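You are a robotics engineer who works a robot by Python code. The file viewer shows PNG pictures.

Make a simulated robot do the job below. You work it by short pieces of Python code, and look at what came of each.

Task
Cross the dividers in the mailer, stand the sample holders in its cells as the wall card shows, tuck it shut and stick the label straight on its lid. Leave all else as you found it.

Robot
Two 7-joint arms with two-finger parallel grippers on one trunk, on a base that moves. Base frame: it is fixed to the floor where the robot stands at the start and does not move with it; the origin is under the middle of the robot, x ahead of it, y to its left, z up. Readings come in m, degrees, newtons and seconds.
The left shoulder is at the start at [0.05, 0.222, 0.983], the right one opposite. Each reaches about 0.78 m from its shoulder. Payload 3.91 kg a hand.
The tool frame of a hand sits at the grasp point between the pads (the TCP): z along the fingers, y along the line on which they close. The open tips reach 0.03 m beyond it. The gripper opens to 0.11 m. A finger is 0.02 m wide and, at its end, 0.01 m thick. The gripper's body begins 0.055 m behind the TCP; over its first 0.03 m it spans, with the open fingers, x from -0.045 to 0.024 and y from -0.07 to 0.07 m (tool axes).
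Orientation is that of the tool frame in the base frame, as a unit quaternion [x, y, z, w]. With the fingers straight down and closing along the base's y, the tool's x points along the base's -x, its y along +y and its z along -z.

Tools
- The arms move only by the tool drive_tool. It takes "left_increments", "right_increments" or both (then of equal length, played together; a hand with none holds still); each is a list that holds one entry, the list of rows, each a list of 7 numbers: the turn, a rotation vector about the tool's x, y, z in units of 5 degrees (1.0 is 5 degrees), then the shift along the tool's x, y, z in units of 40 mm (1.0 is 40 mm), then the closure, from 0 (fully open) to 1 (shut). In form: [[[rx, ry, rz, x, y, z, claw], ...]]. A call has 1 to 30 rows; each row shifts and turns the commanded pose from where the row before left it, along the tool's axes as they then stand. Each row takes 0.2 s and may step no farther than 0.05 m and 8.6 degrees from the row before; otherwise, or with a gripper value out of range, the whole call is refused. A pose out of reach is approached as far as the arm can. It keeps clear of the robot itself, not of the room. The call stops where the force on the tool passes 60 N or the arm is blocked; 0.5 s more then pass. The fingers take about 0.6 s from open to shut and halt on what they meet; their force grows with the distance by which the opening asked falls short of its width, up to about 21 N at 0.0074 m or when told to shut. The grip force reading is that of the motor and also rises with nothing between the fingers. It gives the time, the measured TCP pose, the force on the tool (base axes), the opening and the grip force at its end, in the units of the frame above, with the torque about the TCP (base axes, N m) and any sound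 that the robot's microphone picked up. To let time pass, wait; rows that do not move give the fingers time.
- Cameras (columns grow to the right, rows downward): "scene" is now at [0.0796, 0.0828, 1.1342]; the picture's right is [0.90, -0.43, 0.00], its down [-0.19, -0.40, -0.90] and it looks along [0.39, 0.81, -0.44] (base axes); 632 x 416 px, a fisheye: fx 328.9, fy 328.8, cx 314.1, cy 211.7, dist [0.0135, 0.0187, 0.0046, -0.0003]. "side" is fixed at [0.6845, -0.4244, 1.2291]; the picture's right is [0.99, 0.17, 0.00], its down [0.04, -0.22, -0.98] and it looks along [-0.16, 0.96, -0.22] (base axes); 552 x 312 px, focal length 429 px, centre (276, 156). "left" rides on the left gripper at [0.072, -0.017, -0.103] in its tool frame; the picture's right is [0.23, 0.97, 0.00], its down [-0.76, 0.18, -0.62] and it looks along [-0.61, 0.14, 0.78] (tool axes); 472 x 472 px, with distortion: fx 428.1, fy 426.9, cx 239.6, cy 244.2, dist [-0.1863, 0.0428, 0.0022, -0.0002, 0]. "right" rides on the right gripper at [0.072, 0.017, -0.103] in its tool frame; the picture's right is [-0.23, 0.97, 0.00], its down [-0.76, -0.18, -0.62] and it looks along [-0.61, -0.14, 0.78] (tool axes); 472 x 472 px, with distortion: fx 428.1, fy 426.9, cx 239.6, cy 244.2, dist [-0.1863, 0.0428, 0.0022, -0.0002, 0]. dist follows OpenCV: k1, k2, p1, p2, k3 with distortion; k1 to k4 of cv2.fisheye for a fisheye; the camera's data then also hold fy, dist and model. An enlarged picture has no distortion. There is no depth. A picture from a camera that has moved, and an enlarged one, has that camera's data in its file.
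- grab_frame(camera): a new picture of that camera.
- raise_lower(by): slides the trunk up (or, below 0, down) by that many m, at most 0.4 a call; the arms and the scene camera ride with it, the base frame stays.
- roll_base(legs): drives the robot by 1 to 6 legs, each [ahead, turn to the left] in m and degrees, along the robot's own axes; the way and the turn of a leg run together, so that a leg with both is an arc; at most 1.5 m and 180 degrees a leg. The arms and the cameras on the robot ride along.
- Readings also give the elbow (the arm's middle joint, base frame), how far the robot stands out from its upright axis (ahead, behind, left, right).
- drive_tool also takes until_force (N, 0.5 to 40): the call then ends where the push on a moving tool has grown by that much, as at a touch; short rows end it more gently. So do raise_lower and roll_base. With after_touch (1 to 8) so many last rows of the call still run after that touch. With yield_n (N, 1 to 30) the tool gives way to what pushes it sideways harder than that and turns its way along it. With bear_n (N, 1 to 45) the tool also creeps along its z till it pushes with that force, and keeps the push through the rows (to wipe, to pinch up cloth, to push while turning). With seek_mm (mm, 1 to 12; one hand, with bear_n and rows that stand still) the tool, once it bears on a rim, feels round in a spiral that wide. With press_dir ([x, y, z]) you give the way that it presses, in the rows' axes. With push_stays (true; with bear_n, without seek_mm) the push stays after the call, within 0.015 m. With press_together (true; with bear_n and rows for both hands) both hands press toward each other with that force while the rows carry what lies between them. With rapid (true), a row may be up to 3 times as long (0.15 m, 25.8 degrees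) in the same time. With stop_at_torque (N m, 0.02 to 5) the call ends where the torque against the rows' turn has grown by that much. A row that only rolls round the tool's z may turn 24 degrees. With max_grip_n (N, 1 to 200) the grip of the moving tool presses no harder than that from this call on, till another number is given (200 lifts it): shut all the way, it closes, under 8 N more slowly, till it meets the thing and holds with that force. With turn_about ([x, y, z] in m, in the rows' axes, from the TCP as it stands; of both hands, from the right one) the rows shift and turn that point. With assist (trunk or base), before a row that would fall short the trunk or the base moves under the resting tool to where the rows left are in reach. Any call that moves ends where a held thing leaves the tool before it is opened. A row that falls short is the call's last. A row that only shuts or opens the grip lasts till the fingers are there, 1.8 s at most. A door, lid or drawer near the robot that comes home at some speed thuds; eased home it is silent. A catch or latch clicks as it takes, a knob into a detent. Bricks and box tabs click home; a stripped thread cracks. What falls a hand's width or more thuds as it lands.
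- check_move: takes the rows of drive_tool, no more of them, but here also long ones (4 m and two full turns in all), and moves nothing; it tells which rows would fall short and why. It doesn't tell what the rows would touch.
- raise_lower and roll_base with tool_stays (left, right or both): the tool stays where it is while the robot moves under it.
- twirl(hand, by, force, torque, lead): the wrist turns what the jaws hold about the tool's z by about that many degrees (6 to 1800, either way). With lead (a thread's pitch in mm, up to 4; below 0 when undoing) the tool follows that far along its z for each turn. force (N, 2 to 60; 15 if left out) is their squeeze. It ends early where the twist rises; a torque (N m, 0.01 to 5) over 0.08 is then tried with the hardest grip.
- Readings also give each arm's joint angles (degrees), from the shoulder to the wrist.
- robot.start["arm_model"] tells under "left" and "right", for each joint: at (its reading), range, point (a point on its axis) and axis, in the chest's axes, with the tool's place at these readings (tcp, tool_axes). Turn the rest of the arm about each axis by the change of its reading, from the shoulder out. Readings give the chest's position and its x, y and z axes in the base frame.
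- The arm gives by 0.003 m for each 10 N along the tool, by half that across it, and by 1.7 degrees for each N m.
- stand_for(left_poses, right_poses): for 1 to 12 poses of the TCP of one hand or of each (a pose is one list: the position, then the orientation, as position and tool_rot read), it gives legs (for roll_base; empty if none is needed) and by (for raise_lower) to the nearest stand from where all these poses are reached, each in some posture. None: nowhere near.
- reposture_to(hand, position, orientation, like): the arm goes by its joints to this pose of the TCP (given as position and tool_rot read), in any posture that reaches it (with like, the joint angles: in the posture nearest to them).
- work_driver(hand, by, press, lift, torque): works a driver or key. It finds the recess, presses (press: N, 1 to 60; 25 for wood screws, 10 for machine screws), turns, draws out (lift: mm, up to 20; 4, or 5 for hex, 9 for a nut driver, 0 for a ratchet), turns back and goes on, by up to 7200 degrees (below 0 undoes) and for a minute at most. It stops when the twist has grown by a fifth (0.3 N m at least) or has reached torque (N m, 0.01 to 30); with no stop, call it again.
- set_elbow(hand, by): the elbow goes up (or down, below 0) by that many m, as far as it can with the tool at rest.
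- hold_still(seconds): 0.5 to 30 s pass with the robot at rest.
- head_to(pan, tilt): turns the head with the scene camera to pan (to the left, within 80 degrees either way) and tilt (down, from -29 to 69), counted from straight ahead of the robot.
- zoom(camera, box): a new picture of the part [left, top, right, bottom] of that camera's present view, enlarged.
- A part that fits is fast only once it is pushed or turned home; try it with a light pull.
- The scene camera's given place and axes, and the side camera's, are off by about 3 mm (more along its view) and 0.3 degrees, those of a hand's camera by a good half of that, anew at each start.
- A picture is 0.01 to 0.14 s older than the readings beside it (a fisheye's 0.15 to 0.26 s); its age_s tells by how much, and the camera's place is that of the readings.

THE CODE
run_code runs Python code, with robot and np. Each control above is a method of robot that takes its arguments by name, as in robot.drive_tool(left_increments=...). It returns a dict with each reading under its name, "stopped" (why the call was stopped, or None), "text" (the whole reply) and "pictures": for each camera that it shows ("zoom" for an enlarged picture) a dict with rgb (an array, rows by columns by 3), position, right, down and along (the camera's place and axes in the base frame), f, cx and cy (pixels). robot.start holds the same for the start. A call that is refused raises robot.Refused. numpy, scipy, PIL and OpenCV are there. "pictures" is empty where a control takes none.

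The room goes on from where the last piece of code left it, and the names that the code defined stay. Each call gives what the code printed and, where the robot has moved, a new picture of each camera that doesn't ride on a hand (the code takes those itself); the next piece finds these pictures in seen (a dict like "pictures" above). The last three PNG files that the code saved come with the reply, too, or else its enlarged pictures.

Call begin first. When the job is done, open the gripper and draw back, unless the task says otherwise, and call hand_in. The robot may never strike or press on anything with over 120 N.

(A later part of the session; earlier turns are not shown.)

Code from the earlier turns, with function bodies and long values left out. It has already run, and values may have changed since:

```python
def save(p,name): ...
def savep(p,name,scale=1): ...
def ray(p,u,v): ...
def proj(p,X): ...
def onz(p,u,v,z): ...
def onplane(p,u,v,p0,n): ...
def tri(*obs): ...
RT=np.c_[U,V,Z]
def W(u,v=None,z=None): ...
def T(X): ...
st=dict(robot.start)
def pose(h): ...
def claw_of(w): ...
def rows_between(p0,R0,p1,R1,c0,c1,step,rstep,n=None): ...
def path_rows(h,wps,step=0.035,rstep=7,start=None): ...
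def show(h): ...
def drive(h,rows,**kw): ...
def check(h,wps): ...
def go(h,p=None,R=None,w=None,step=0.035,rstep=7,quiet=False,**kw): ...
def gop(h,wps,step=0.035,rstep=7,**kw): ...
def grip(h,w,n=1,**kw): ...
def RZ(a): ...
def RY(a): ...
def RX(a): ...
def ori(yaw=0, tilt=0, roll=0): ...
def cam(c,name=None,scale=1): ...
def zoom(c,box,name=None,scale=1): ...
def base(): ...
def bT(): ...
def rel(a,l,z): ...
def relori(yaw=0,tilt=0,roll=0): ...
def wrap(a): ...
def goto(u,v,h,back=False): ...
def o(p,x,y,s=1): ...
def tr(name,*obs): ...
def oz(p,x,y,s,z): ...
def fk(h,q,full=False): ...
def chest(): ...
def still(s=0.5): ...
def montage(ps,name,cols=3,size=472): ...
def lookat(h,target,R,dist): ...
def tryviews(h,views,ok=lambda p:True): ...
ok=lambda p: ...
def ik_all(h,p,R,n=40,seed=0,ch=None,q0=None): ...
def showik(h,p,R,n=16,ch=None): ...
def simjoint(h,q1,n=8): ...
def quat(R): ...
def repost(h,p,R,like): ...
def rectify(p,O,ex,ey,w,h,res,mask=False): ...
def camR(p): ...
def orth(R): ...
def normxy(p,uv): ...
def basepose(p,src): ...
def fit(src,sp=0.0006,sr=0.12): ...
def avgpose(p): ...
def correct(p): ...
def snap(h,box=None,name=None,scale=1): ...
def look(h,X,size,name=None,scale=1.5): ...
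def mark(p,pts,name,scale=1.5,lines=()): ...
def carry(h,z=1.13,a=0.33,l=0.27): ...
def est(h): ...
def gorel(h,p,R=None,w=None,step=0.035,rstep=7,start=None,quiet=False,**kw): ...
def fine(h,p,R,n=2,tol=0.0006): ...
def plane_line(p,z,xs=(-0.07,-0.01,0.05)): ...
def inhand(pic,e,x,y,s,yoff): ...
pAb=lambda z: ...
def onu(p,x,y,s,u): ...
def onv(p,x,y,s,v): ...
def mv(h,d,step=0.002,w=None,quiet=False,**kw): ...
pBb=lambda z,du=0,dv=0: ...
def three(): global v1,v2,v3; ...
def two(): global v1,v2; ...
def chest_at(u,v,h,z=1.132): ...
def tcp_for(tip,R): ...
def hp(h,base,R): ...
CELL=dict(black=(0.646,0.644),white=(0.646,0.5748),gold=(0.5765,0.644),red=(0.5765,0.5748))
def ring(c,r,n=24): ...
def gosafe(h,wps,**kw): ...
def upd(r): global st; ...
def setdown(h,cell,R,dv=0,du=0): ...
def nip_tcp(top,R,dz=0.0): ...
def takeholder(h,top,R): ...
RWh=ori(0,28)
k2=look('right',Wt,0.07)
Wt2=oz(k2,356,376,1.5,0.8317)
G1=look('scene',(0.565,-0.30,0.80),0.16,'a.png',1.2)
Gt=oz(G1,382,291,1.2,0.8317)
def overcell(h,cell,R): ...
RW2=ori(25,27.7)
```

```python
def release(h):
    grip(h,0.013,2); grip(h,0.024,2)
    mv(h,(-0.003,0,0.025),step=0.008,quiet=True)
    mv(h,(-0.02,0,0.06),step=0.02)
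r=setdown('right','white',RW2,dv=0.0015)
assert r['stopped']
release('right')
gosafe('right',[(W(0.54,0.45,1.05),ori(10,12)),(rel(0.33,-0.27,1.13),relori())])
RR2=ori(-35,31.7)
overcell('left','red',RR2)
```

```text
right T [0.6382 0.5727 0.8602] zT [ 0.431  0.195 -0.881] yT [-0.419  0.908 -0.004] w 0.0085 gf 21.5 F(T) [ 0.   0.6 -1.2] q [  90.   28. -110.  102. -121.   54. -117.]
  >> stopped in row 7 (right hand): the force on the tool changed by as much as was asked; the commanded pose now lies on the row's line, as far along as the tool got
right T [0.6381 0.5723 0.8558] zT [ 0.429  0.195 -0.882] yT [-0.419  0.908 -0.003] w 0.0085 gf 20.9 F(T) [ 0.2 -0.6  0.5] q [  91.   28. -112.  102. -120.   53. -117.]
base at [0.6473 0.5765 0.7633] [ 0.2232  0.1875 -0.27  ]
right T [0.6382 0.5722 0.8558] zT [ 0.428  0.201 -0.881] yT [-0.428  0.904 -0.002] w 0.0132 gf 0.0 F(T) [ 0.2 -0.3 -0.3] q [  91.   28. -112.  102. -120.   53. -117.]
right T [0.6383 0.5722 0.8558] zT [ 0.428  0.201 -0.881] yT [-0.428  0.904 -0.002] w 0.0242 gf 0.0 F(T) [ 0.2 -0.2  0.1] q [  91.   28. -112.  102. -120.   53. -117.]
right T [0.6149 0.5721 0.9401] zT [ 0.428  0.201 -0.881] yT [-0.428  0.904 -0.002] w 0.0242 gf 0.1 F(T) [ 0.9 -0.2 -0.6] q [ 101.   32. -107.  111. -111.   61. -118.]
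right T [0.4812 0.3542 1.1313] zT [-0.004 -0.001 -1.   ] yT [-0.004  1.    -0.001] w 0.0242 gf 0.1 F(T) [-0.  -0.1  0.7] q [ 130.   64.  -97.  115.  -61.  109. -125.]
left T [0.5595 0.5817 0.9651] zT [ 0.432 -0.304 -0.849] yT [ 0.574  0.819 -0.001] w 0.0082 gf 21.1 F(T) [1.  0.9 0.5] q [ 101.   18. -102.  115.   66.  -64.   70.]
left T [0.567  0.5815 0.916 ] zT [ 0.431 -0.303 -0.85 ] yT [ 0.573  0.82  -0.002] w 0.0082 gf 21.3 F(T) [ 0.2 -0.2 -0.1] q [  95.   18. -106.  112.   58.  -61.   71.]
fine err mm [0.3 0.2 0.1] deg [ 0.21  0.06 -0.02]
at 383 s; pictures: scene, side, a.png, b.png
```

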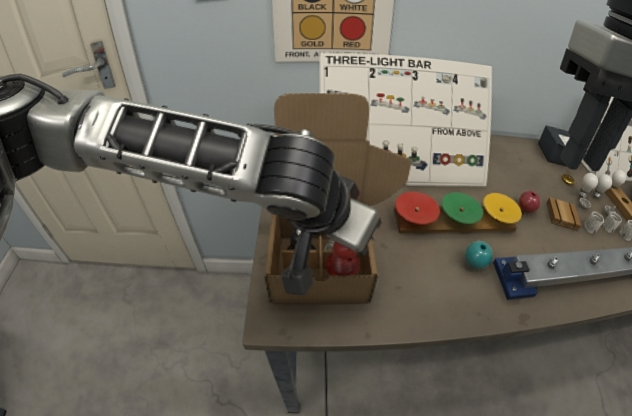

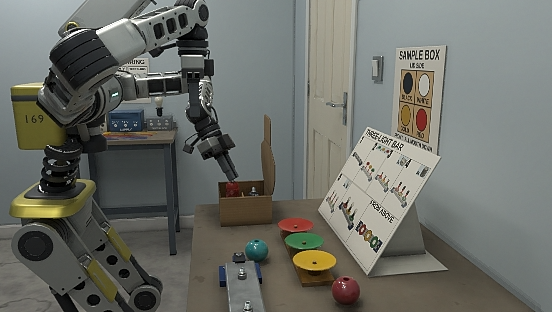

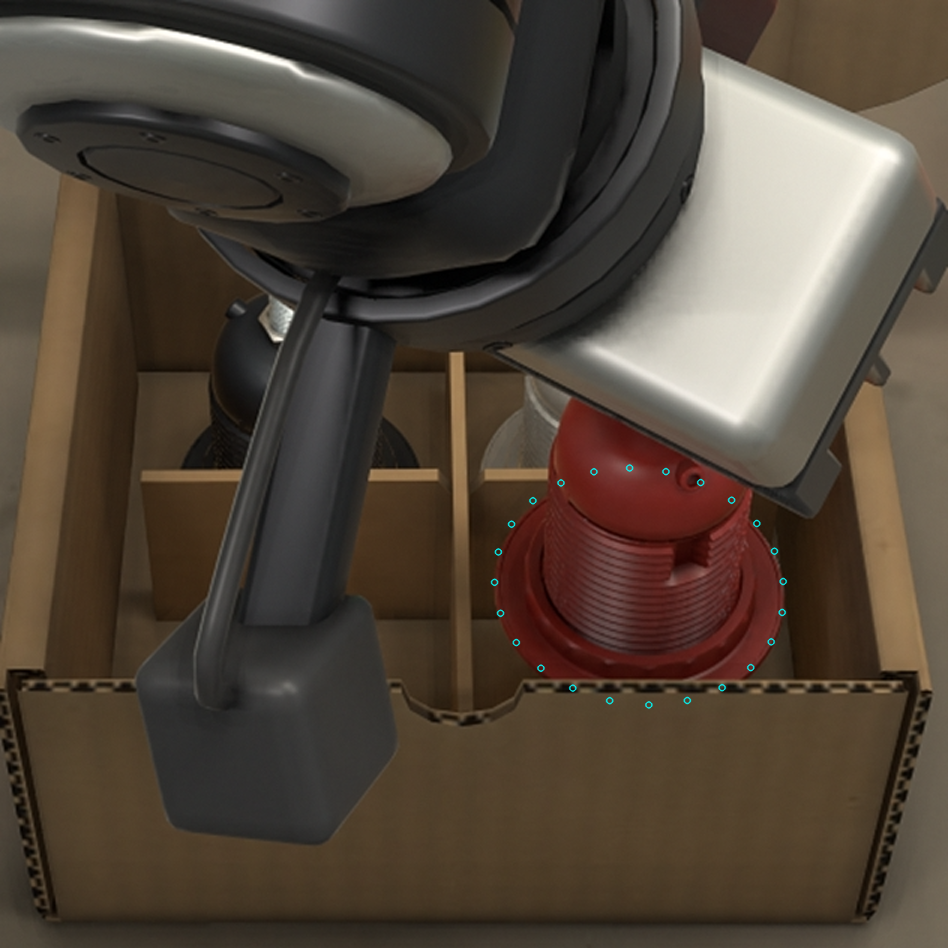

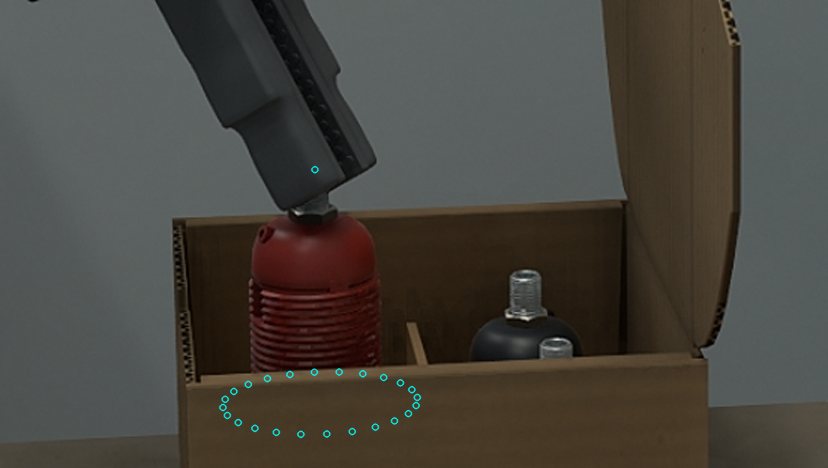

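```python
r=setdown('left','red',RR2,dv=0.0005)
assert r['stopped']
release('left')
gosafe('left',[(W(0.53,0.72,1.05),ori(-15,12)),(rel(0.33,0.27,1.13),relori())])
still(); look('scene',(0.61,0.61,0.80),0.19,'a.png')
upd(robot.roll_base(legs=[[-0.07,0]]))
goto(0.07,-0.40,0)
upd(robot.head_to(pan=0,tilt=42))
```

```text
left T [0.5684 0.5826 0.8623] zT [ 0.424 -0.301 -0.854] yT [ 0.574  0.819 -0.003] w 0.0082 gf 21.6 F(T) [ 0.1 -0.4 -0.1] q [  90.   16. -110.  109.   52.  -58.   73.]
  >> stopped in row 8 (left hand): the force on the tool changed by as much as was asked; the commanded pose now lies on the row's line, as far along as the tool got
left T [0.5686 0.5821 0.8562] zT [ 0.424 -0.301 -0.854] yT [ 0.574  0.819 -0.003] w 0.0082 gf 21.0 F(T) [0.  0.  0.9] q [  89.   16. -110.  109.   51.  -58.   73.]
base at [0.5767 0.5754 0.7625] [ 0.0649 -0.1493  0.12  ]
left T [0.5687 0.5821 0.8562] zT [ 0.424 -0.301 -0.854] yT [ 0.574  0.819 -0.003] w 0.0133 gf 0.1 F(T) [ 1.1  0.1 -0.6] q [  89.   16. -110.  109.   51.  -58.   73.]
left T [0.5687 0.5822 0.8562] zT [ 0.424 -0.301 -0.854] yT [ 0.574  0.819 -0.003] w 0.0239 gf 0.1 F(T) [-0.5  0.3  0.4] q [  89.   16. -110.  109.   51.  -58.   73.]
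left T [0.5451 0.5815 0.9413] zT [ 0.424 -0.301 -0.854] yT [ 0.574  0.819 -0.003] w 0.0239 gf 0.1 F(T) [-0.1  0.8  0.6] q [  98.   18. -104.  117.   61.  -64.   73.]
left T [0.4787 0.89   1.1288] zT [ 0.002 -0.    -1.   ] yT [-0.  1. -0.] w 0.0239 gf 0.1 F(T) [ 0.5  0.7 -0.4] q [ 123.   64.  -90.  117.  118. -110.   57.]
legs [[0.0, -90.408], [1.024, 0.0], [0.0, 90.508]] took 13.1
base T [ 0.0494 -0.4061] hd -2.3000000000000007 chest z 1.1316 out [0.385, 0.293, 0.544, 0.545]
at 411 s; pictures: scene, side, a.png
```

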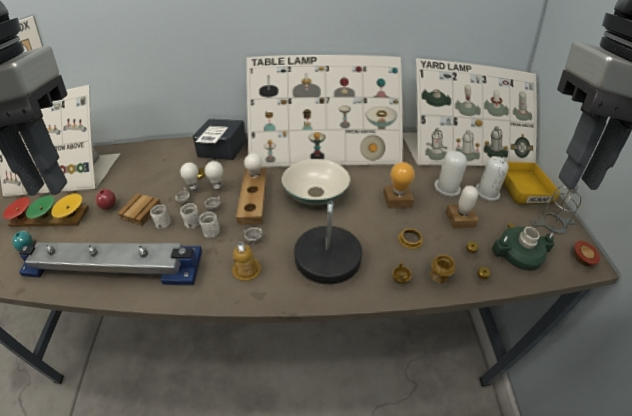

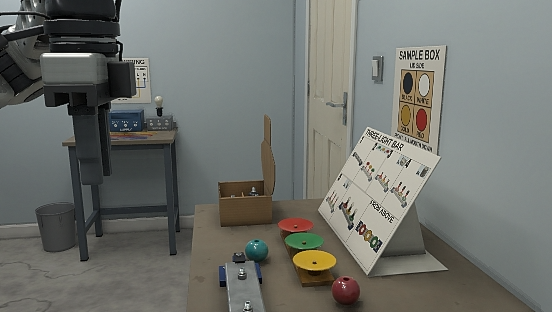

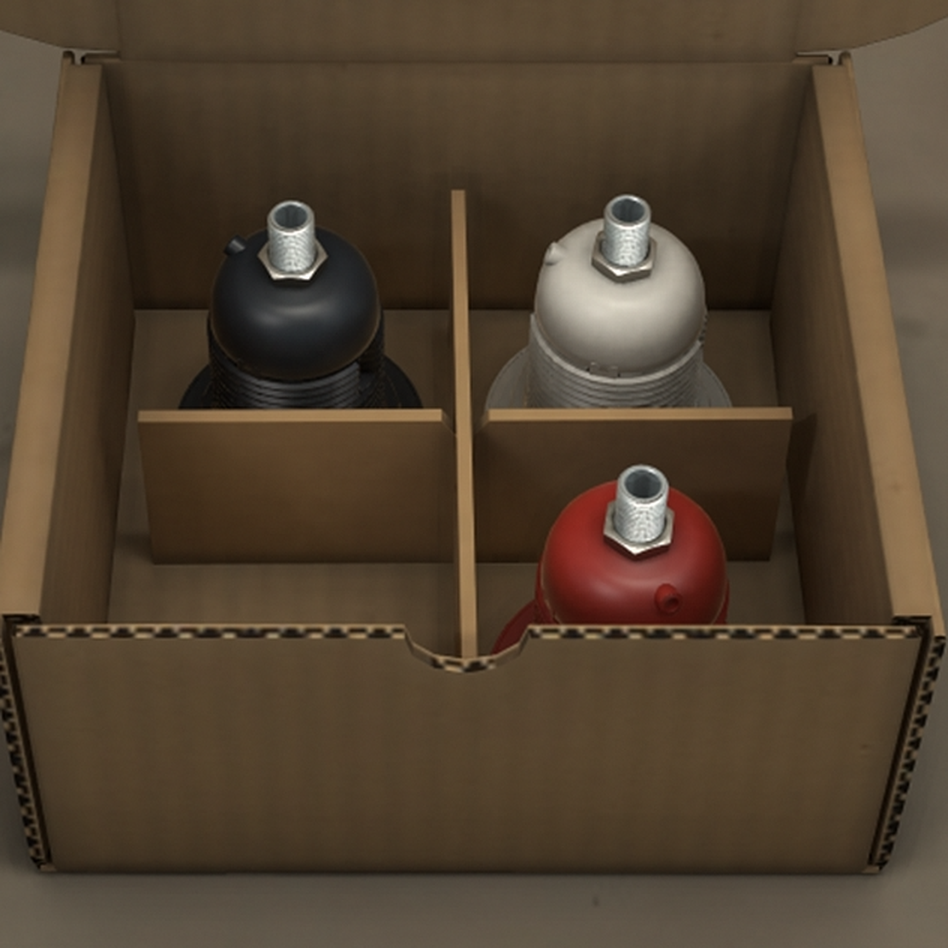

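```python
RG=ori(0,22)
gosafe('left',[(W(0.50,-0.27,1.0),ori(0,15),claw_of(0.026)),(nip_tcp(Gt,RG,0.06)-W(0.01,0,0),RG)])
gosafe('left',[(nip_tcp(Gt,RG,0.02),RG)],step=0.015)
fine('left',nip_tcp(Gt,RG,0.016),RG,1,0.001)
k2=look('left',Gt,0.07); mark(k2,[Gt],'a.png',1.5)
```

```text
left T [ 0.5386 -0.3031  0.9118] zT [ 0.368  0.    -0.93 ] yT [0. 1. 0.] w 0.0261 gf 0.0 F(T) [ 0.2 -0.5 -0.3] q [  96.   35. -105.  106.   70.  -72.   78.]
left T [ 0.5533 -0.2991  0.8755] zT [ 0.378  0.    -0.926] yT [-0.  1.  0.] w 0.0261 gf 0.0 F(T) [ 0.7 -0.2 -0.4] q [  91.   34. -107.  102.   65.  -68.   78.]
fine err mm [ 0.2  0.5 -0.2] deg [ 0.04  0.26 -0.1 ]
at 416 s; pictures: scene, side, a.png
```

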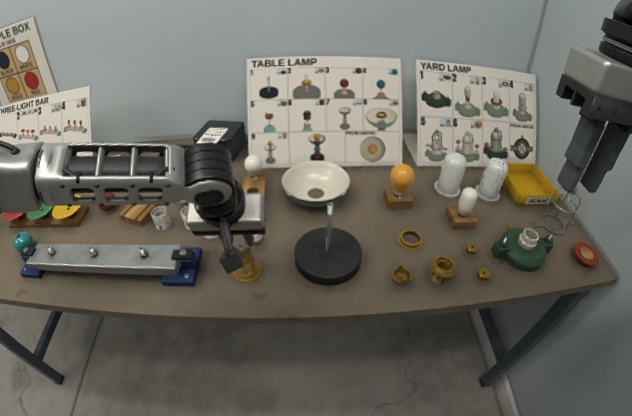

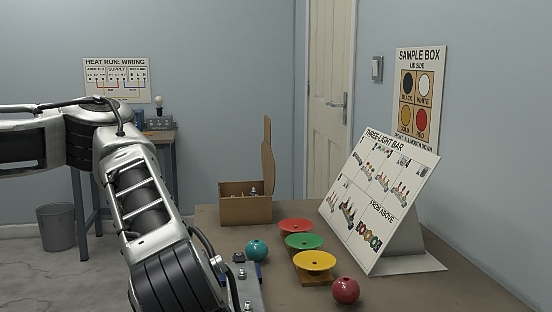

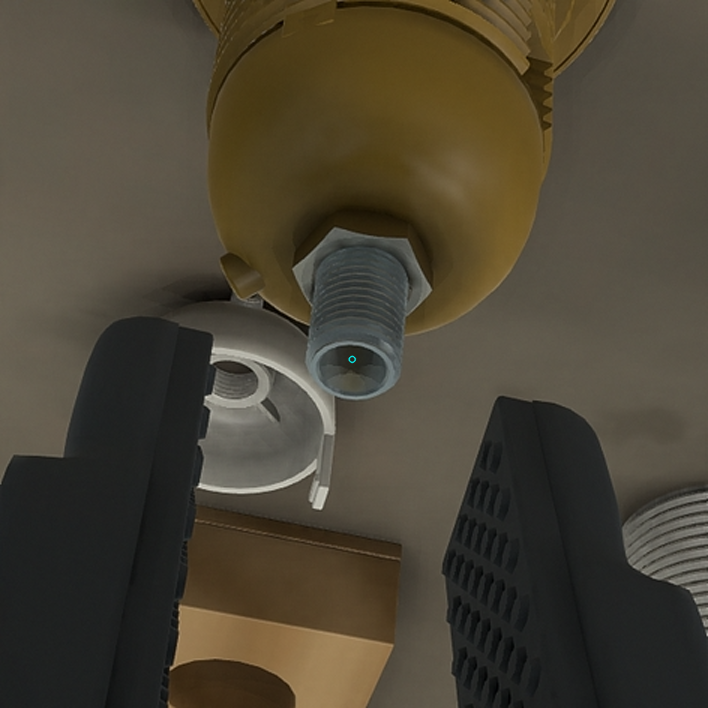

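```python
Gt2=oz(k2,353,368,1.5,0.8317); print(Gt2)
takeholder('left',Gt2,RG)
```

```text
[ 0.5605 -0.3     0.8317]
left T [ 0.5527 -0.2994  0.8517] zT [ 0.371  0.    -0.929] yT [-0.002  1.    -0.001] w 0.0261 gf 0.1 F(T) [-0.2 -0.2  0.9] q [  88.   33. -108.  100.   63.  -65.   78.]
err [-0.2148 -1.0728  1.53  ]
left T [ 0.5516 -0.3     0.8525] zT [ 0.372 -0.001 -0.928] yT [ 0.     1.    -0.001] w 0.0261 gf 0.0 F(T) [ 0.3 -0.5 -0.6] q [  89.   33. -108.  100.   63.  -65.   79.]
left T [ 0.5528 -0.2996  0.8538] zT [ 0.372 -0.001 -0.928] yT [ 0.     1.    -0.001] w 0.0143 gf 0.0 F(T) [0.3 0.1 0. ] q [  89.   33. -108.  100.   63.  -66.   79.]
left T [ 0.553  -0.2996  0.8534] zT [ 0.372 -0.003 -0.928] yT [ 0.     1.    -0.003] w 0.0084 gf 20.6 F(T) [0.3 0.3 0.1] q [  89.   33. -108.  100.   63.  -66.   78.]
z err 0.2092057091481747
[0.0272 0.     0.0896]
left T [ 0.5512 -0.2993  0.8794] zT [ 0.372 -0.003 -0.928] yT [ 0.     1.    -0.003] w 0.0084 gf 21.1 F(T) [0.9 0.  0.3] q [  91.   34. -106.  102.   65.  -68.   77.]
[-0.19, -0.01, -0.56]
at 423 s; pictures: scene, side, a.png
```

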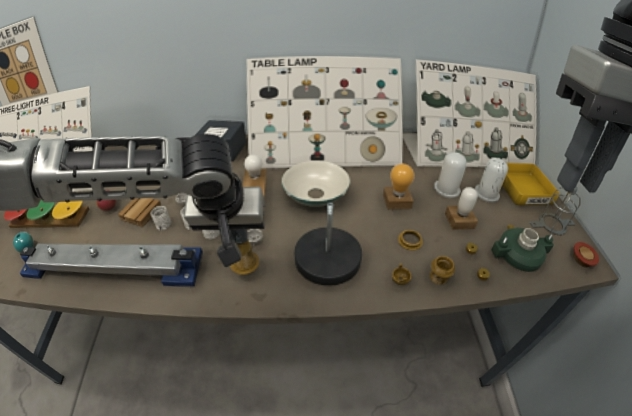

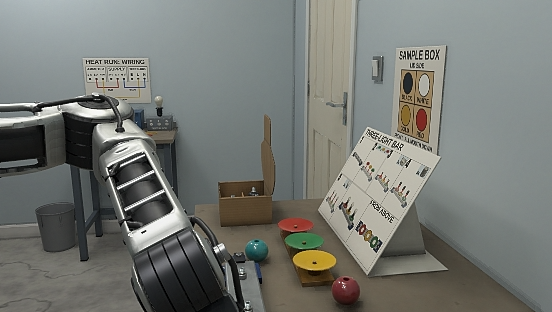

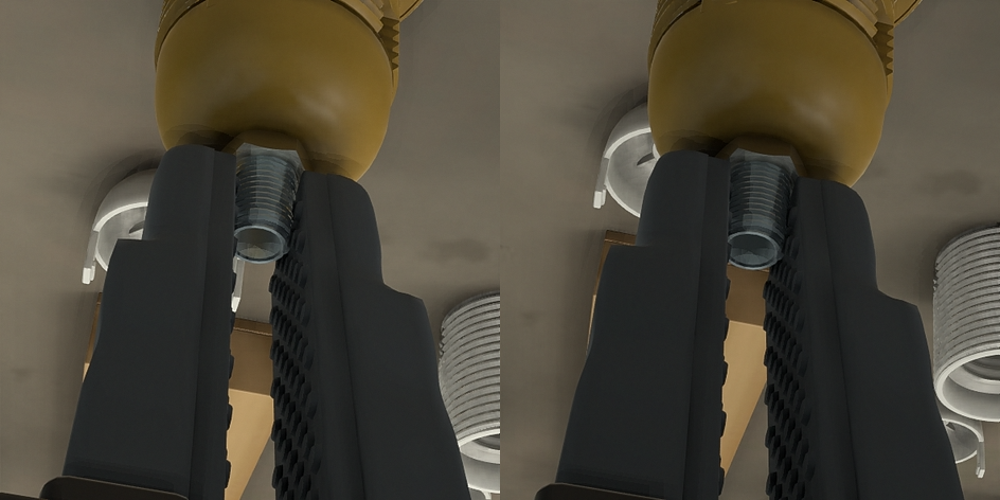

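```python
gosafe('left',[(W(0.53,-0.29,1.0),RG),(rel(0.40,0.27,1.19),relori(0,22))],step=0.025,rstep=4)
goto(0.06,0.61,0)
upd(robot.roll_base(legs=[[0.15-bT()[0],0]])); base()
upd(robot.head_to(pan=0,tilt=45))
RG2=ori(-35,21.8)
overcell('left','gold',RG2)
```

```text
left T [ 0.4591 -0.152   1.1879] zT [ 0.377 -0.013 -0.926] yT [0.039 0.999 0.002] w 0.0084 gf 20.3 F(T) [-0.2  0.6 -0.9] q [ 126.   61.  -86.  110.  102. -103.   51.]
legs [[0.0, 91.706], [1.016, 0.0], [0.0, -89.406]] took 13.3
base T [0.0632 0.6125] hd -0.6000000000000014 chest z 1.1291 out [0.423, 0.293, 0.537, 0.545]
base T [0.1515 0.6048] hd -0.6999999999999993 chest z 1.1317 out [0.423, 0.293, 0.537, 0.545]
left T [0.561  0.648  0.9632] zT [ 0.304 -0.217 -0.928] yT [ 0.576  0.817 -0.003] w 0.0084 gf 21.0 F(T) [-0.7 -1.2 -0.1] q [ 98.  33. -97. 119.  77. -71.  55.]
left T [0.5708 0.6465 0.917 ] zT [ 0.306 -0.209 -0.929] yT [0.575 0.818 0.005] w 0.0084 gf 21.0 F(T) [0.3 0.4 0.3] q [  93.   32. -101.  116.   70.  -67.   55.]
fine err mm [ 0.4 -0.9  0.4] deg [-0.2   0.16 -0.02]
at 450 s; pictures: scene, side, a.png, b.png
```

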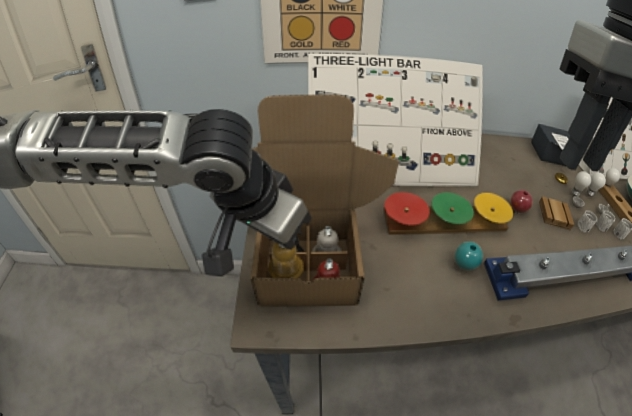

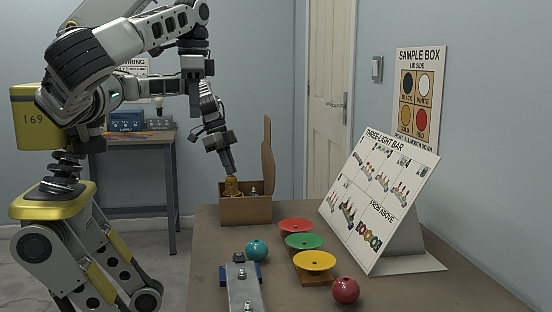

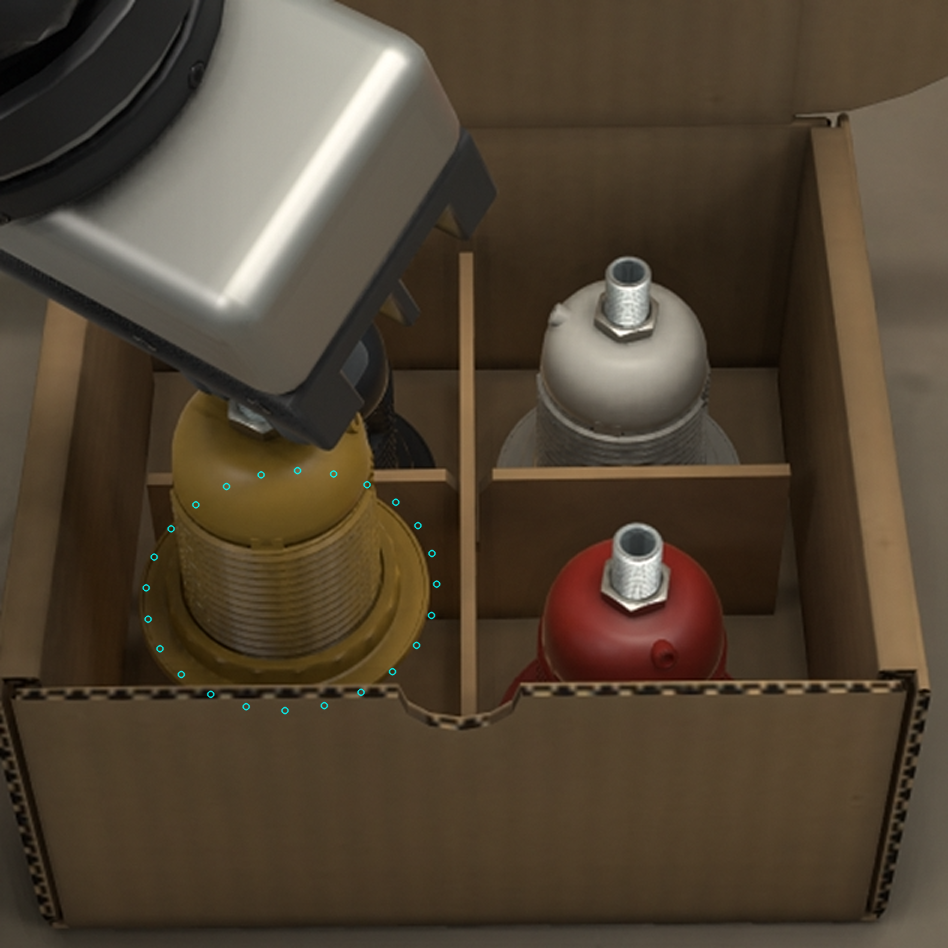

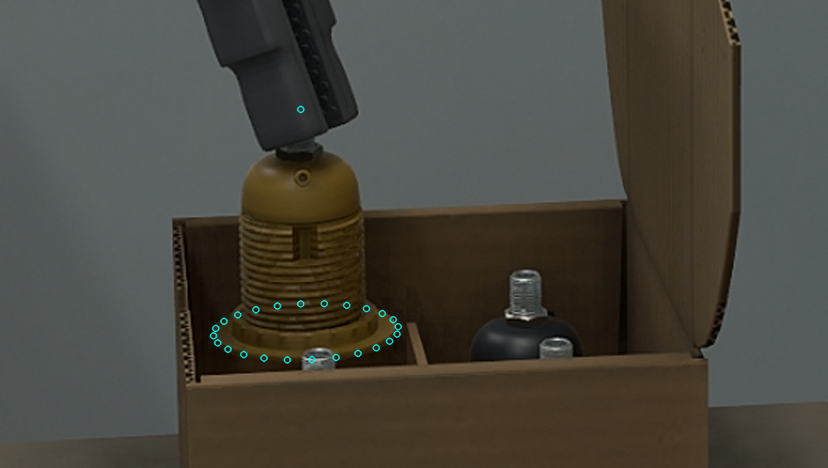

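```python
r=setdown('left','gold',RG2,dv=-0.0005,du=-0.0003)
assert r['stopped']
release('left')
gosafe('left',[(W(0.565,0.615,1.0),ori(0,-16),claw_of(0.11))]); still()
top1=look('left',(0.606,0.61,0.82),0.2,'a.png',2)
gosafe('left',[(rel(0.33,0.27,1.10),relori())]); still()
upd(robot.head_to(pan=0,tilt=35))
LID=look('scene',(0.683,0.61,0.95),0.36,'b.png',2)
```

```text
left T [0.5681 0.6463 0.8616] zT [ 0.306 -0.208 -0.929] yT [0.572 0.82  0.004] w 0.0084 gf 21.2 F(T) [ 0.5 -0.3 -0.1] q [  89.   30. -107.  114.   62.  -62.   58.]
  >> stopped in row 8 (left hand): the force on the tool changed by as much as was asked; the commanded pose now lies on the row's line, as far along as the tool got
left T [0.5693 0.6477 0.8562] zT [ 0.307 -0.212 -0.928] yT [0.574 0.819 0.003] w 0.0084 gf 20.9 F(T) [0.4 0.4 0.7] q [  88.   30. -107.  114.   61.  -62.   58.]
base at [0.5754 0.6433 0.7636] [0.4398 0.0178 0.23  ]
left T [0.5693 0.6481 0.8561] zT [ 0.307 -0.22  -0.926] yT [ 0.573  0.819 -0.005] w 0.0133 gf 0.1 F(T) [ 0.   0.  -0.5] q [  88.   31. -107.  114.   61.  -61.   58.]
left T [0.5693 0.6481 0.8561] zT [ 0.307 -0.22  -0.926] yT [ 0.573  0.819 -0.005] w 0.0241 gf 0.0 F(T) [ 0.9  0.1 -0.6] q [  88.   31. -107.  114.   61.  -61.   58.]
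left T [0.5453 0.6469 0.9422] zT [ 0.307 -0.218 -0.926] yT [ 0.573  0.82  -0.003] w 0.0241 gf 0.1 F(T) [ 0.5 -0.5 -0.7] q [  98.   33. -101.  122.   73.  -69.   59.]
left T [0.5671 0.6147 0.9985] zT [-0.28   0.005 -0.96 ] yT [0.003 1.    0.004] w 0.1098 gf 0.1 F(T) [-0.3 -0.2 -0.1] q [ 99.  13. -93.  80. 114. -97.  69.]
left T [0.4831 0.8707 1.1004] zT [-0.004  0.001 -1.   ] yT [0.004 1.    0.001] w 0.1098 gf 0.1 F(T) [-0.1  0.   0. ] q [ 115.   67.  -84.  121.  114. -109.   59.]
at 466 s; pictures: scene, side, a.png, b.png
```

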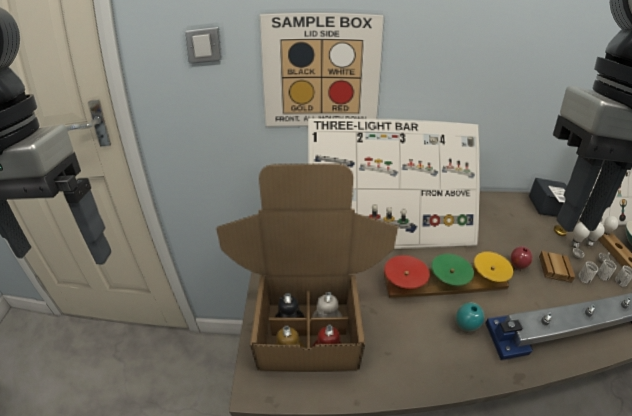

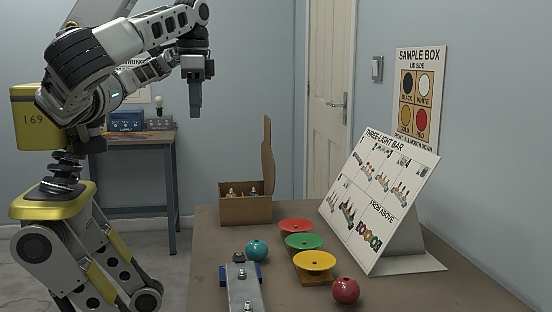

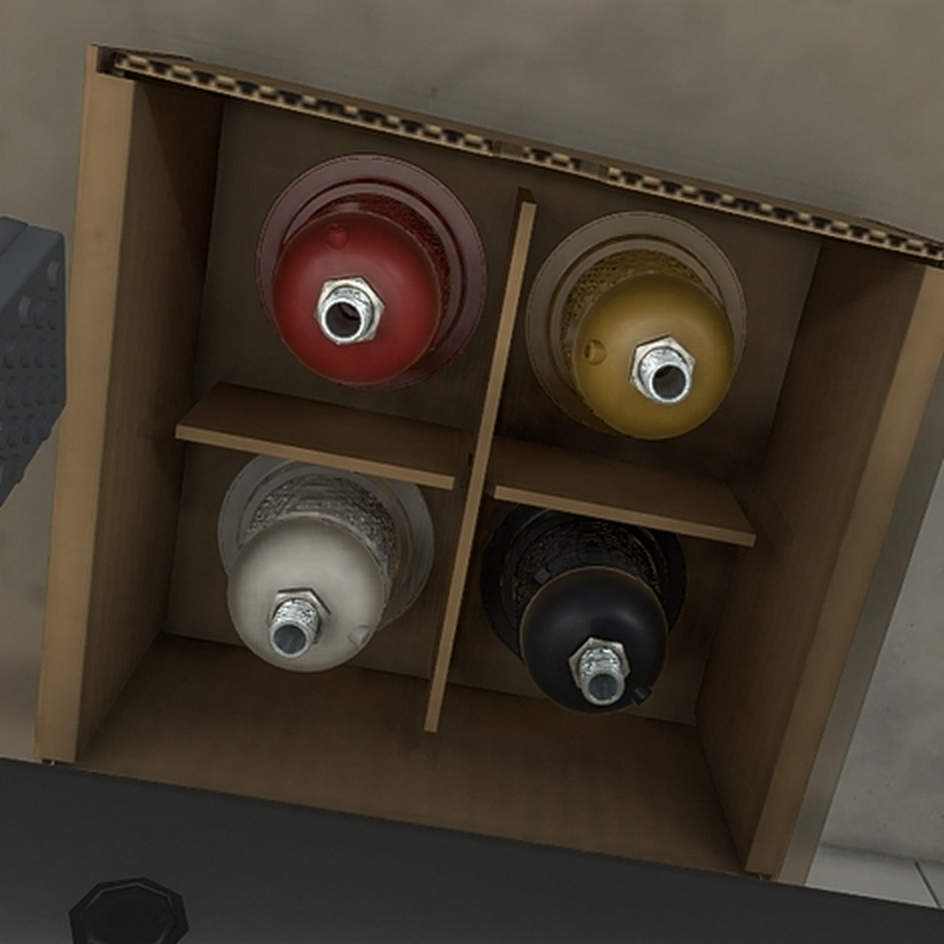

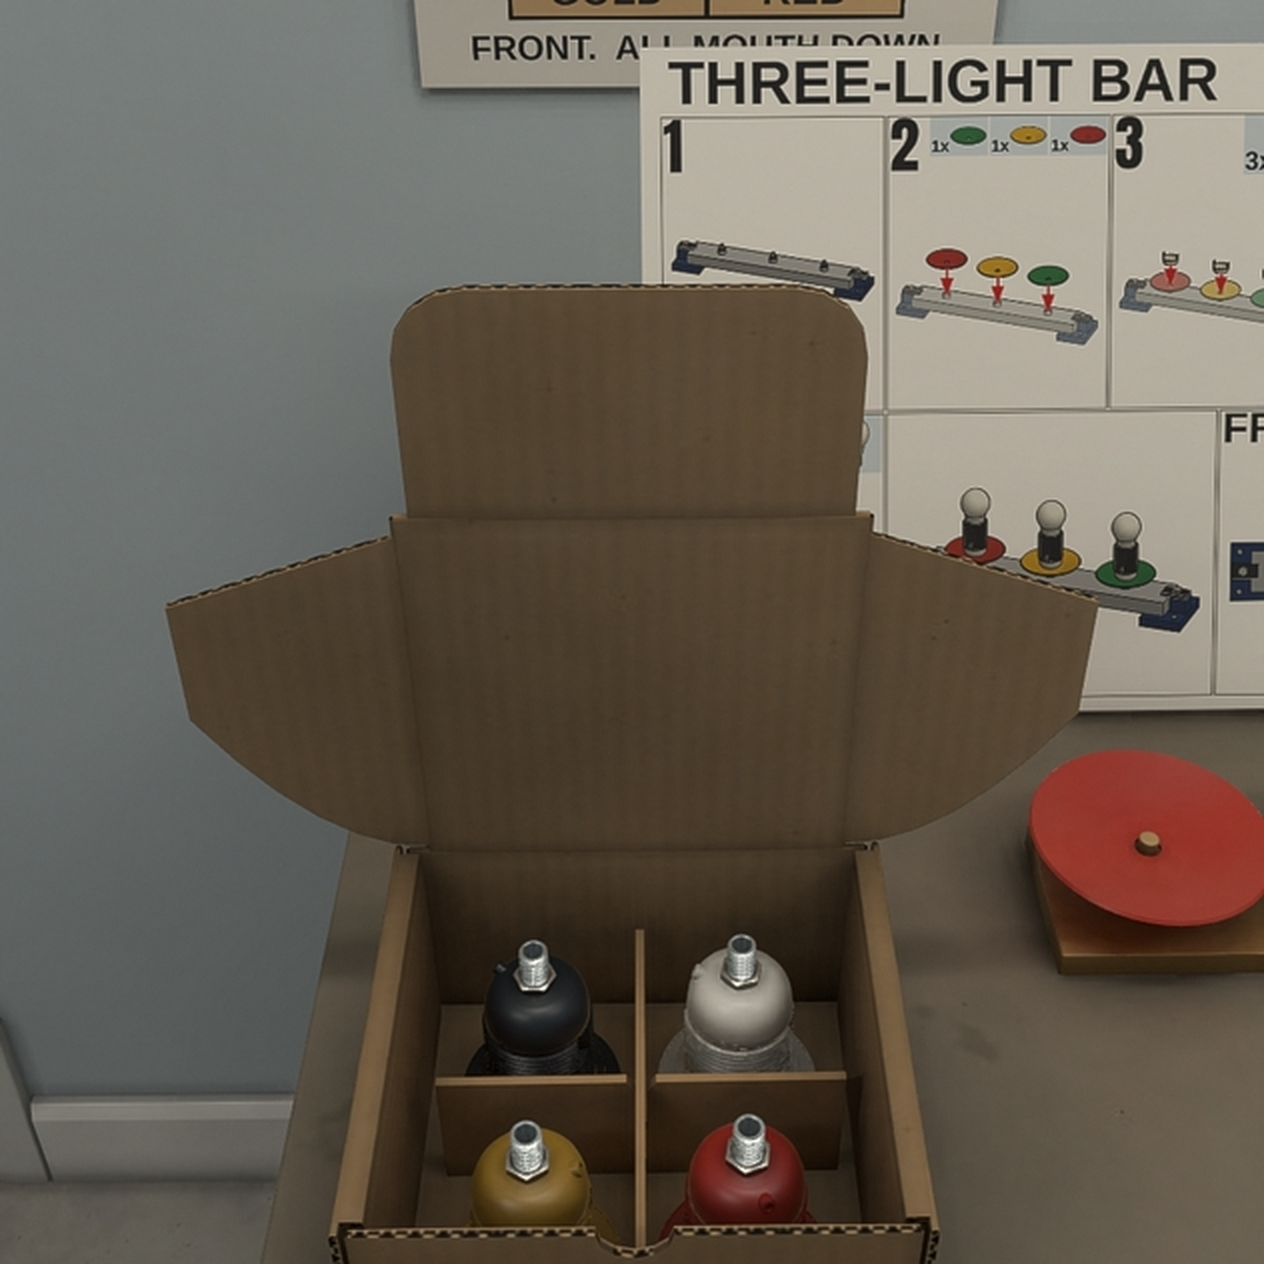

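```python
for n,xy in dict(hingeL=(428,851),hingeR=(845,849),lidTL=(392,519),lidTR=(871,515),wrootL=(393,539),wrootR=(871,535),wtopL=(167,608),wtopR=(1097,605),wlowL=(190,719),wlowR=(1079,711),wmidL=(300,805),wmid2L=(365,836),wbotL=(400,843),tuckL=(407,517),tuckR=(856,514),tuckLs=(391,358),tuckTL=(450,291),tuckTR=(808,288)).items():
    print(n,onu(LID,*xy,2,0.6805))
sd=look('side',(0.68,0.6,0.94),0.5,'a.png',2)
print(onv(sd,0,0,2,0.6))
```

```text
hingeL [0.6805 0.6825 0.8468]
hingeR [0.6805 0.5372 0.8453]
lidTL [0.6805 0.6815 0.9871]
lidTR [0.6805 0.5381 0.987 ]
wrootL [0.6805 0.6819 0.9798]
wrootR [0.6805 0.5376 0.9796]
wtopL [0.6805 0.7542 0.9544]
wtopR [0.6805 0.4648 0.952 ]
wlowL [0.6805 0.7547 0.9088]
wlowR [0.6805 0.4642 0.9081]
wmidL [0.6805 0.724  0.8696]
wmid2L [0.6805 0.7036 0.8545]
wbotL [0.6805 0.6919 0.8509]
tuckL [0.6805 0.677  0.9878]
tuckR [0.6805 0.5426 0.9874]
tuckLs [0.6805 0.6765 1.0419]
tuckTL [0.6805 0.6585 1.0625]
tuckTR [0.6805 0.5607 1.0626]
[0.4385 0.6    1.081 ]
at 466 s; pictures: a.png
```

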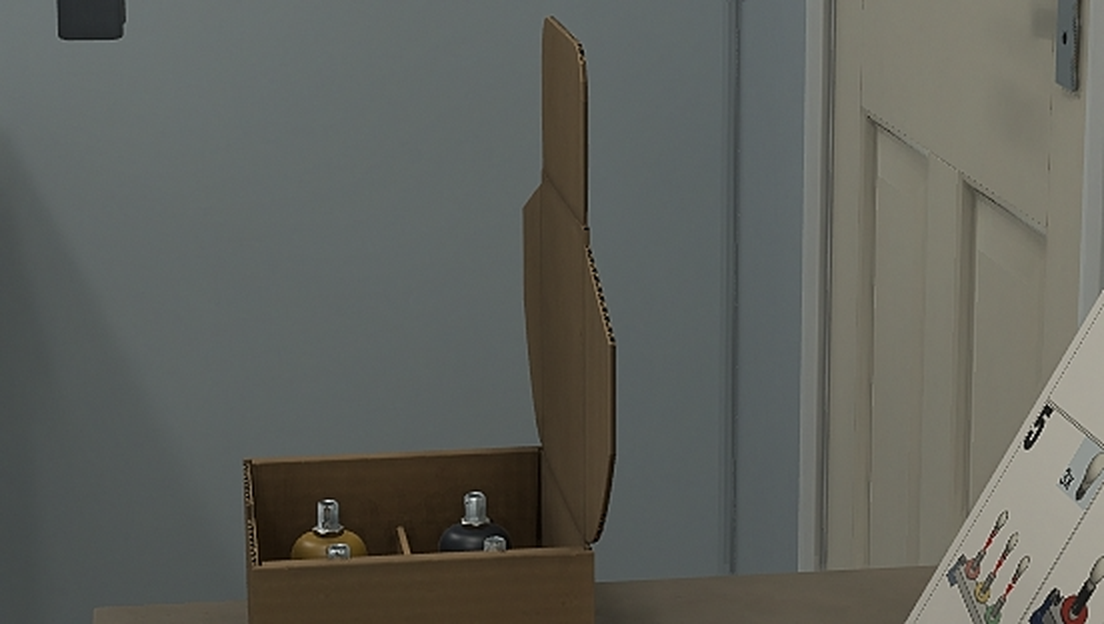

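```python
BO=np.array([0.6818,0.6098,0.845]); BY=0.0; HW=0.0723
def lidaxes(phi):
    f=np.radians(phi); Rz=RZ(BY)
    return Rz@np.array([-np.sin(f),0,np.cos(f)]),Rz@np.array([-np.cos(f),0,-np.sin(f)]),Rz@np.array([0,1.,0])
def wingpt(sg,al,phi,w,s):
    es,en,ev=lidaxes(phi); a=np.radians(al); ew=sg*np.cos(a)*ev+np.sin(a)*en
    return BO+sg*HW*ev+w*ew+s*es
def wingpose(sg,al,phi,w=0.05,s=0.098,t=22,back=0.0):
    es,en,ev=lidaxes(phi); a=np.radians(al); t=np.radians(t)
    ew=sg*np.cos(a)*ev+np.sin(a)*en
    tip=BO+sg*HW*ev+w*ew+s*es
    z=-(np.cos(t)*es+np.sin(t)*ew); x=np.cos(t)*ew-np.sin(t)*es; y=np.cross(z,x)
    R=RT@np.c_[x,y,z]
    return W(tip)-(0.03+back)*R[:,2],R
def tuckpt(be,phi,l,y):
    es,en,ev=lidaxes(phi); b=np.radians(be)
    return BO+0.141*es+l*(np.cos(b)*es+np.sin(b)*en)+y*ev
def model(phi,aL,aR,be):
    L=[]
    wp=[(0,0.003),(0.01,0.005),(0.0215,0.009),(0.042,0.024),(0.0727,0.063),(0.0727,0.108),(0,0.134)]
    for sg,al in((1,aL),(-1,aR)):
        P_=[wingpt(sg,al,phi,w,s) for w,s in wp]; L+=list(zip(P_[:-1],P_[1:]))
        L.append((wingpt(sg,0,phi,0,0),wingpt(sg,0,phi,0,0.141)))
    tp=[(0,0.067),(0.055,0.067),(0.07,0.061),(0.075,0.047),(0.075,-0.047),(0.07,-0.061),(0.055,-0.067),(0,-0.067),(0,0.067)]
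    P_=[tuckpt(be,phi,l,y) for l,y in tp]; L+=list(zip(P_[:-1],P_[1:]))
    Rz=RZ(BY); c=[BO+Rz@np.array([a,b+0.0005,-0.001]) for a,b in[(-0.0015,0.076),(-0.1425,0.076),(-0.1425,-0.076),(-0.0015,-0.076)]]
    L+=list(zip(c[:-1],c[1:]))
    return L
p0,R0=wingpose(1,0,0,back=0.05); p1,R1=wingpose(1,0,0)
print(T(p1),check('left',[(W(0.60,0.84,1.05),ori(-60,15)),(p0,R0),(p1,R1)]+[wingpose(1,a,0) for a in(30,60,90,120)]))
gosafe('left',[(W(0.60,0.84,1.05),ori(-60,15),claw_of(0.03)),(p0,R0)],step=0.03)
fine('left',p0,R0,1,0.001)
k=snap('left'); mark(k,[],'a.png',2,model(0,0,0,0))
k=look('side',(0.68,0.7,0.98),0.4); mark(k,[],'b.png',2,model(0,0,0,0))
```

```text
[0.6818 0.7433 0.9708] every row is in reach
left T [0.6816 0.7626 1.0167] zT [ 0.001 -0.377 -0.926] yT [ 1.    -0.004  0.002] w 0.0301 gf 0.1 F(T) [0.3 0.4 0.3] q [ 93.  38. -83.  77. 108. -85. -50.]
fine err mm [-0.4 -0.4 -0.1] deg [0.11 0.2  0.01]
at 470 s; pictures: scene, side, a.png, b.png
```

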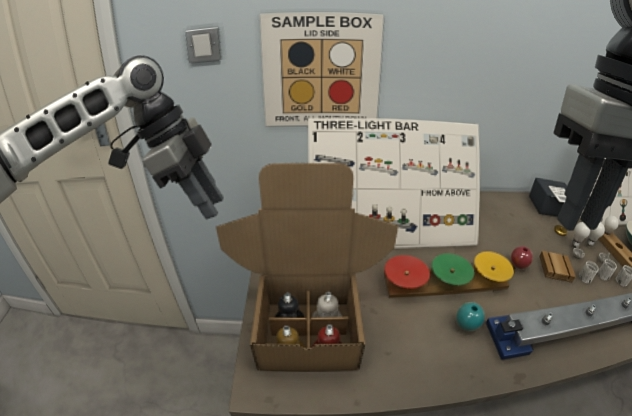

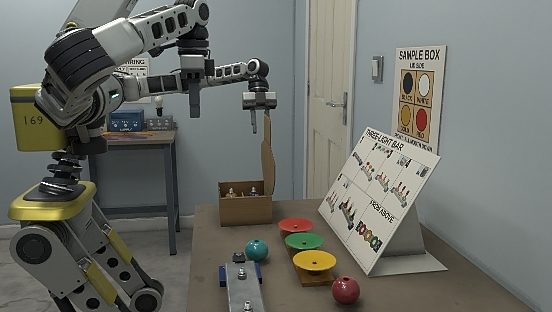

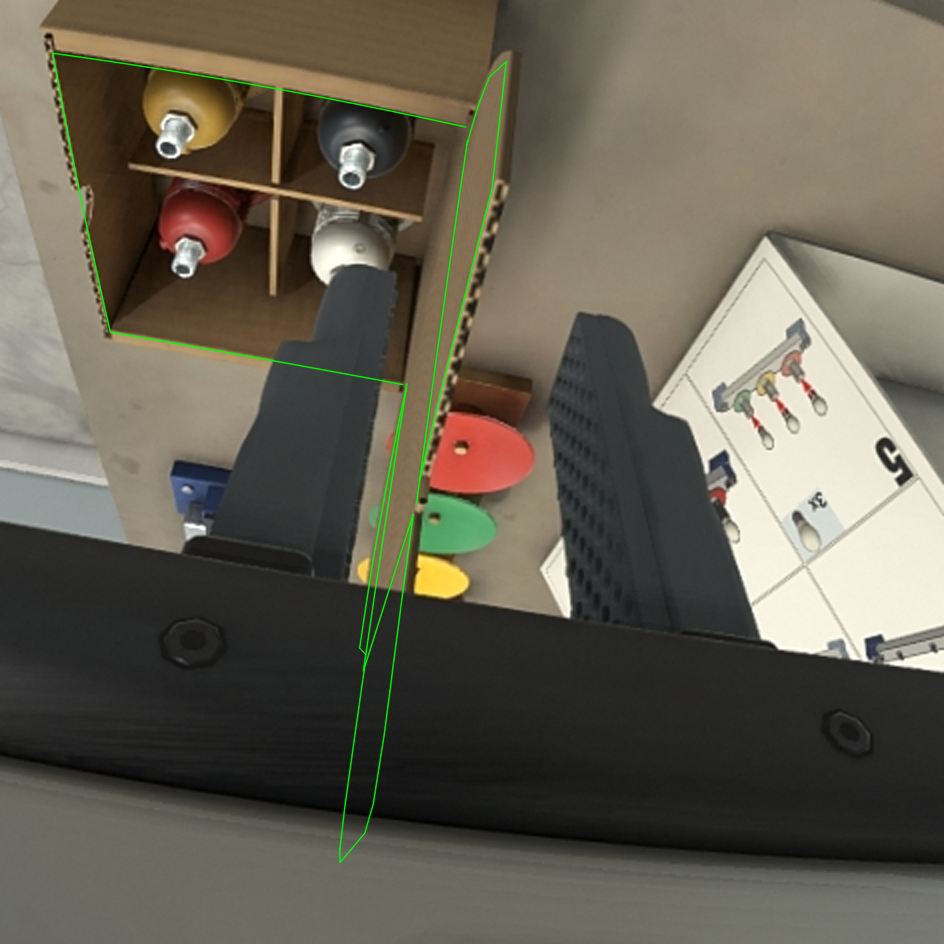

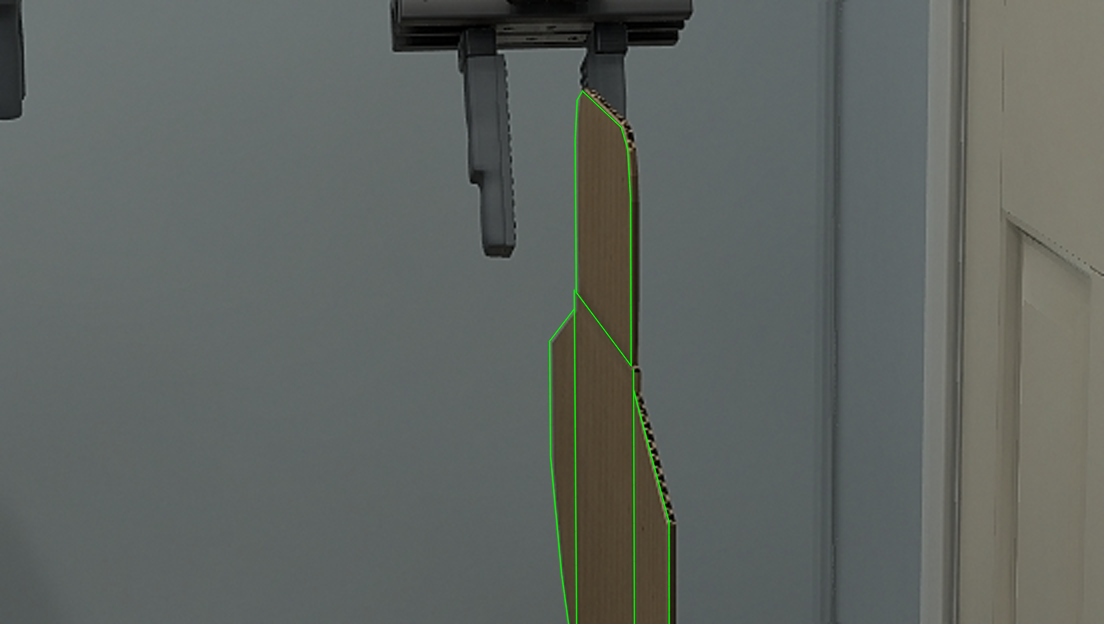

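```python
BO=np.array([0.683,0.6098,0.845])
p1,R1=wingpose(1,0,0)
gorel('left',p1,R1,step=0.012,until_force=2)
grip('left',0.005,2)
def swing(h,poses,step=0.006,rstep=4,**kw):
    rows,c=path_rows(h,poses,step,rstep,start=est(h)); r=drive(h,rows,**kw); still()
    show(h); print('   F',T(st[h+'_mean force']).round(2),'Tq',T(st[h+'_torque']).round(3)); return r
swing('left',[wingpose(1,a,0) for a in range(4,31,4)],until_force=4)
r=swing('left',[wingpose(1,a,0) for a in range(32,61,4)],until_force=4)
def views(phi,aL,aR,be,size=0.36):
    global vS,vD
    vS=look('scene',(0.64,0.61,0.92),size); mark(vS,[],'a.png',1.6,model(phi,aL,aR,be))
    vD=look('side',(0.62,0.6,0.92),0.6); mark(vD,[],'b.png',2,model(phi,aL,aR,be))
views(0,60,0,0)
```

```text
left T [0.6812 0.7417 0.9697] zT [-0.004 -0.376 -0.926] yT [ 1.    -0.001 -0.004] w 0.0301 gf 0.1 F(T) [-0.4 -0.3 -0.2] q [ 88.  37. -84.  78. 104. -79. -49.]
left T [0.6816 0.7424 0.9721] zT [-0.004 -0.376 -0.926] yT [ 1.    -0.001 -0.004] w 0.0056 gf 0.0 F(T) [ 0.4 -0.4 -0.5] q [ 88.  37. -84.  78. 104. -80. -49.]
left T [0.6556 0.7359 0.971 ] zT [ 0.173 -0.327 -0.929] yT [0.885 0.466 0.001] w 0.0065 gf 3.2 F(T) [-0.5  0.2  0.2] q [ 89.  43. -86.  96.  93. -72.  -9.]
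   F [0.   0.5  0.18] Tq [-0.003  0.054 -0.07 ]
  >> stopped in row 8 (left hand): the held thing left the tool; the commanded pose is now the measured one
left T [0.6335 0.7214 0.9707] zT [ 0.298 -0.247 -0.922] yT [ 0.625  0.78  -0.007] w 0.0058 gf 1.2 F(T) [-0.1  0.4 -0.9] q [ 90.  44. -89. 107.  81. -71.  27.]
   F [-0.77  0.52  0.45] Tq [-0.019 -0.025 -0.03 ]
at 478 s; pictures: scene, side, a.png, b.png
```

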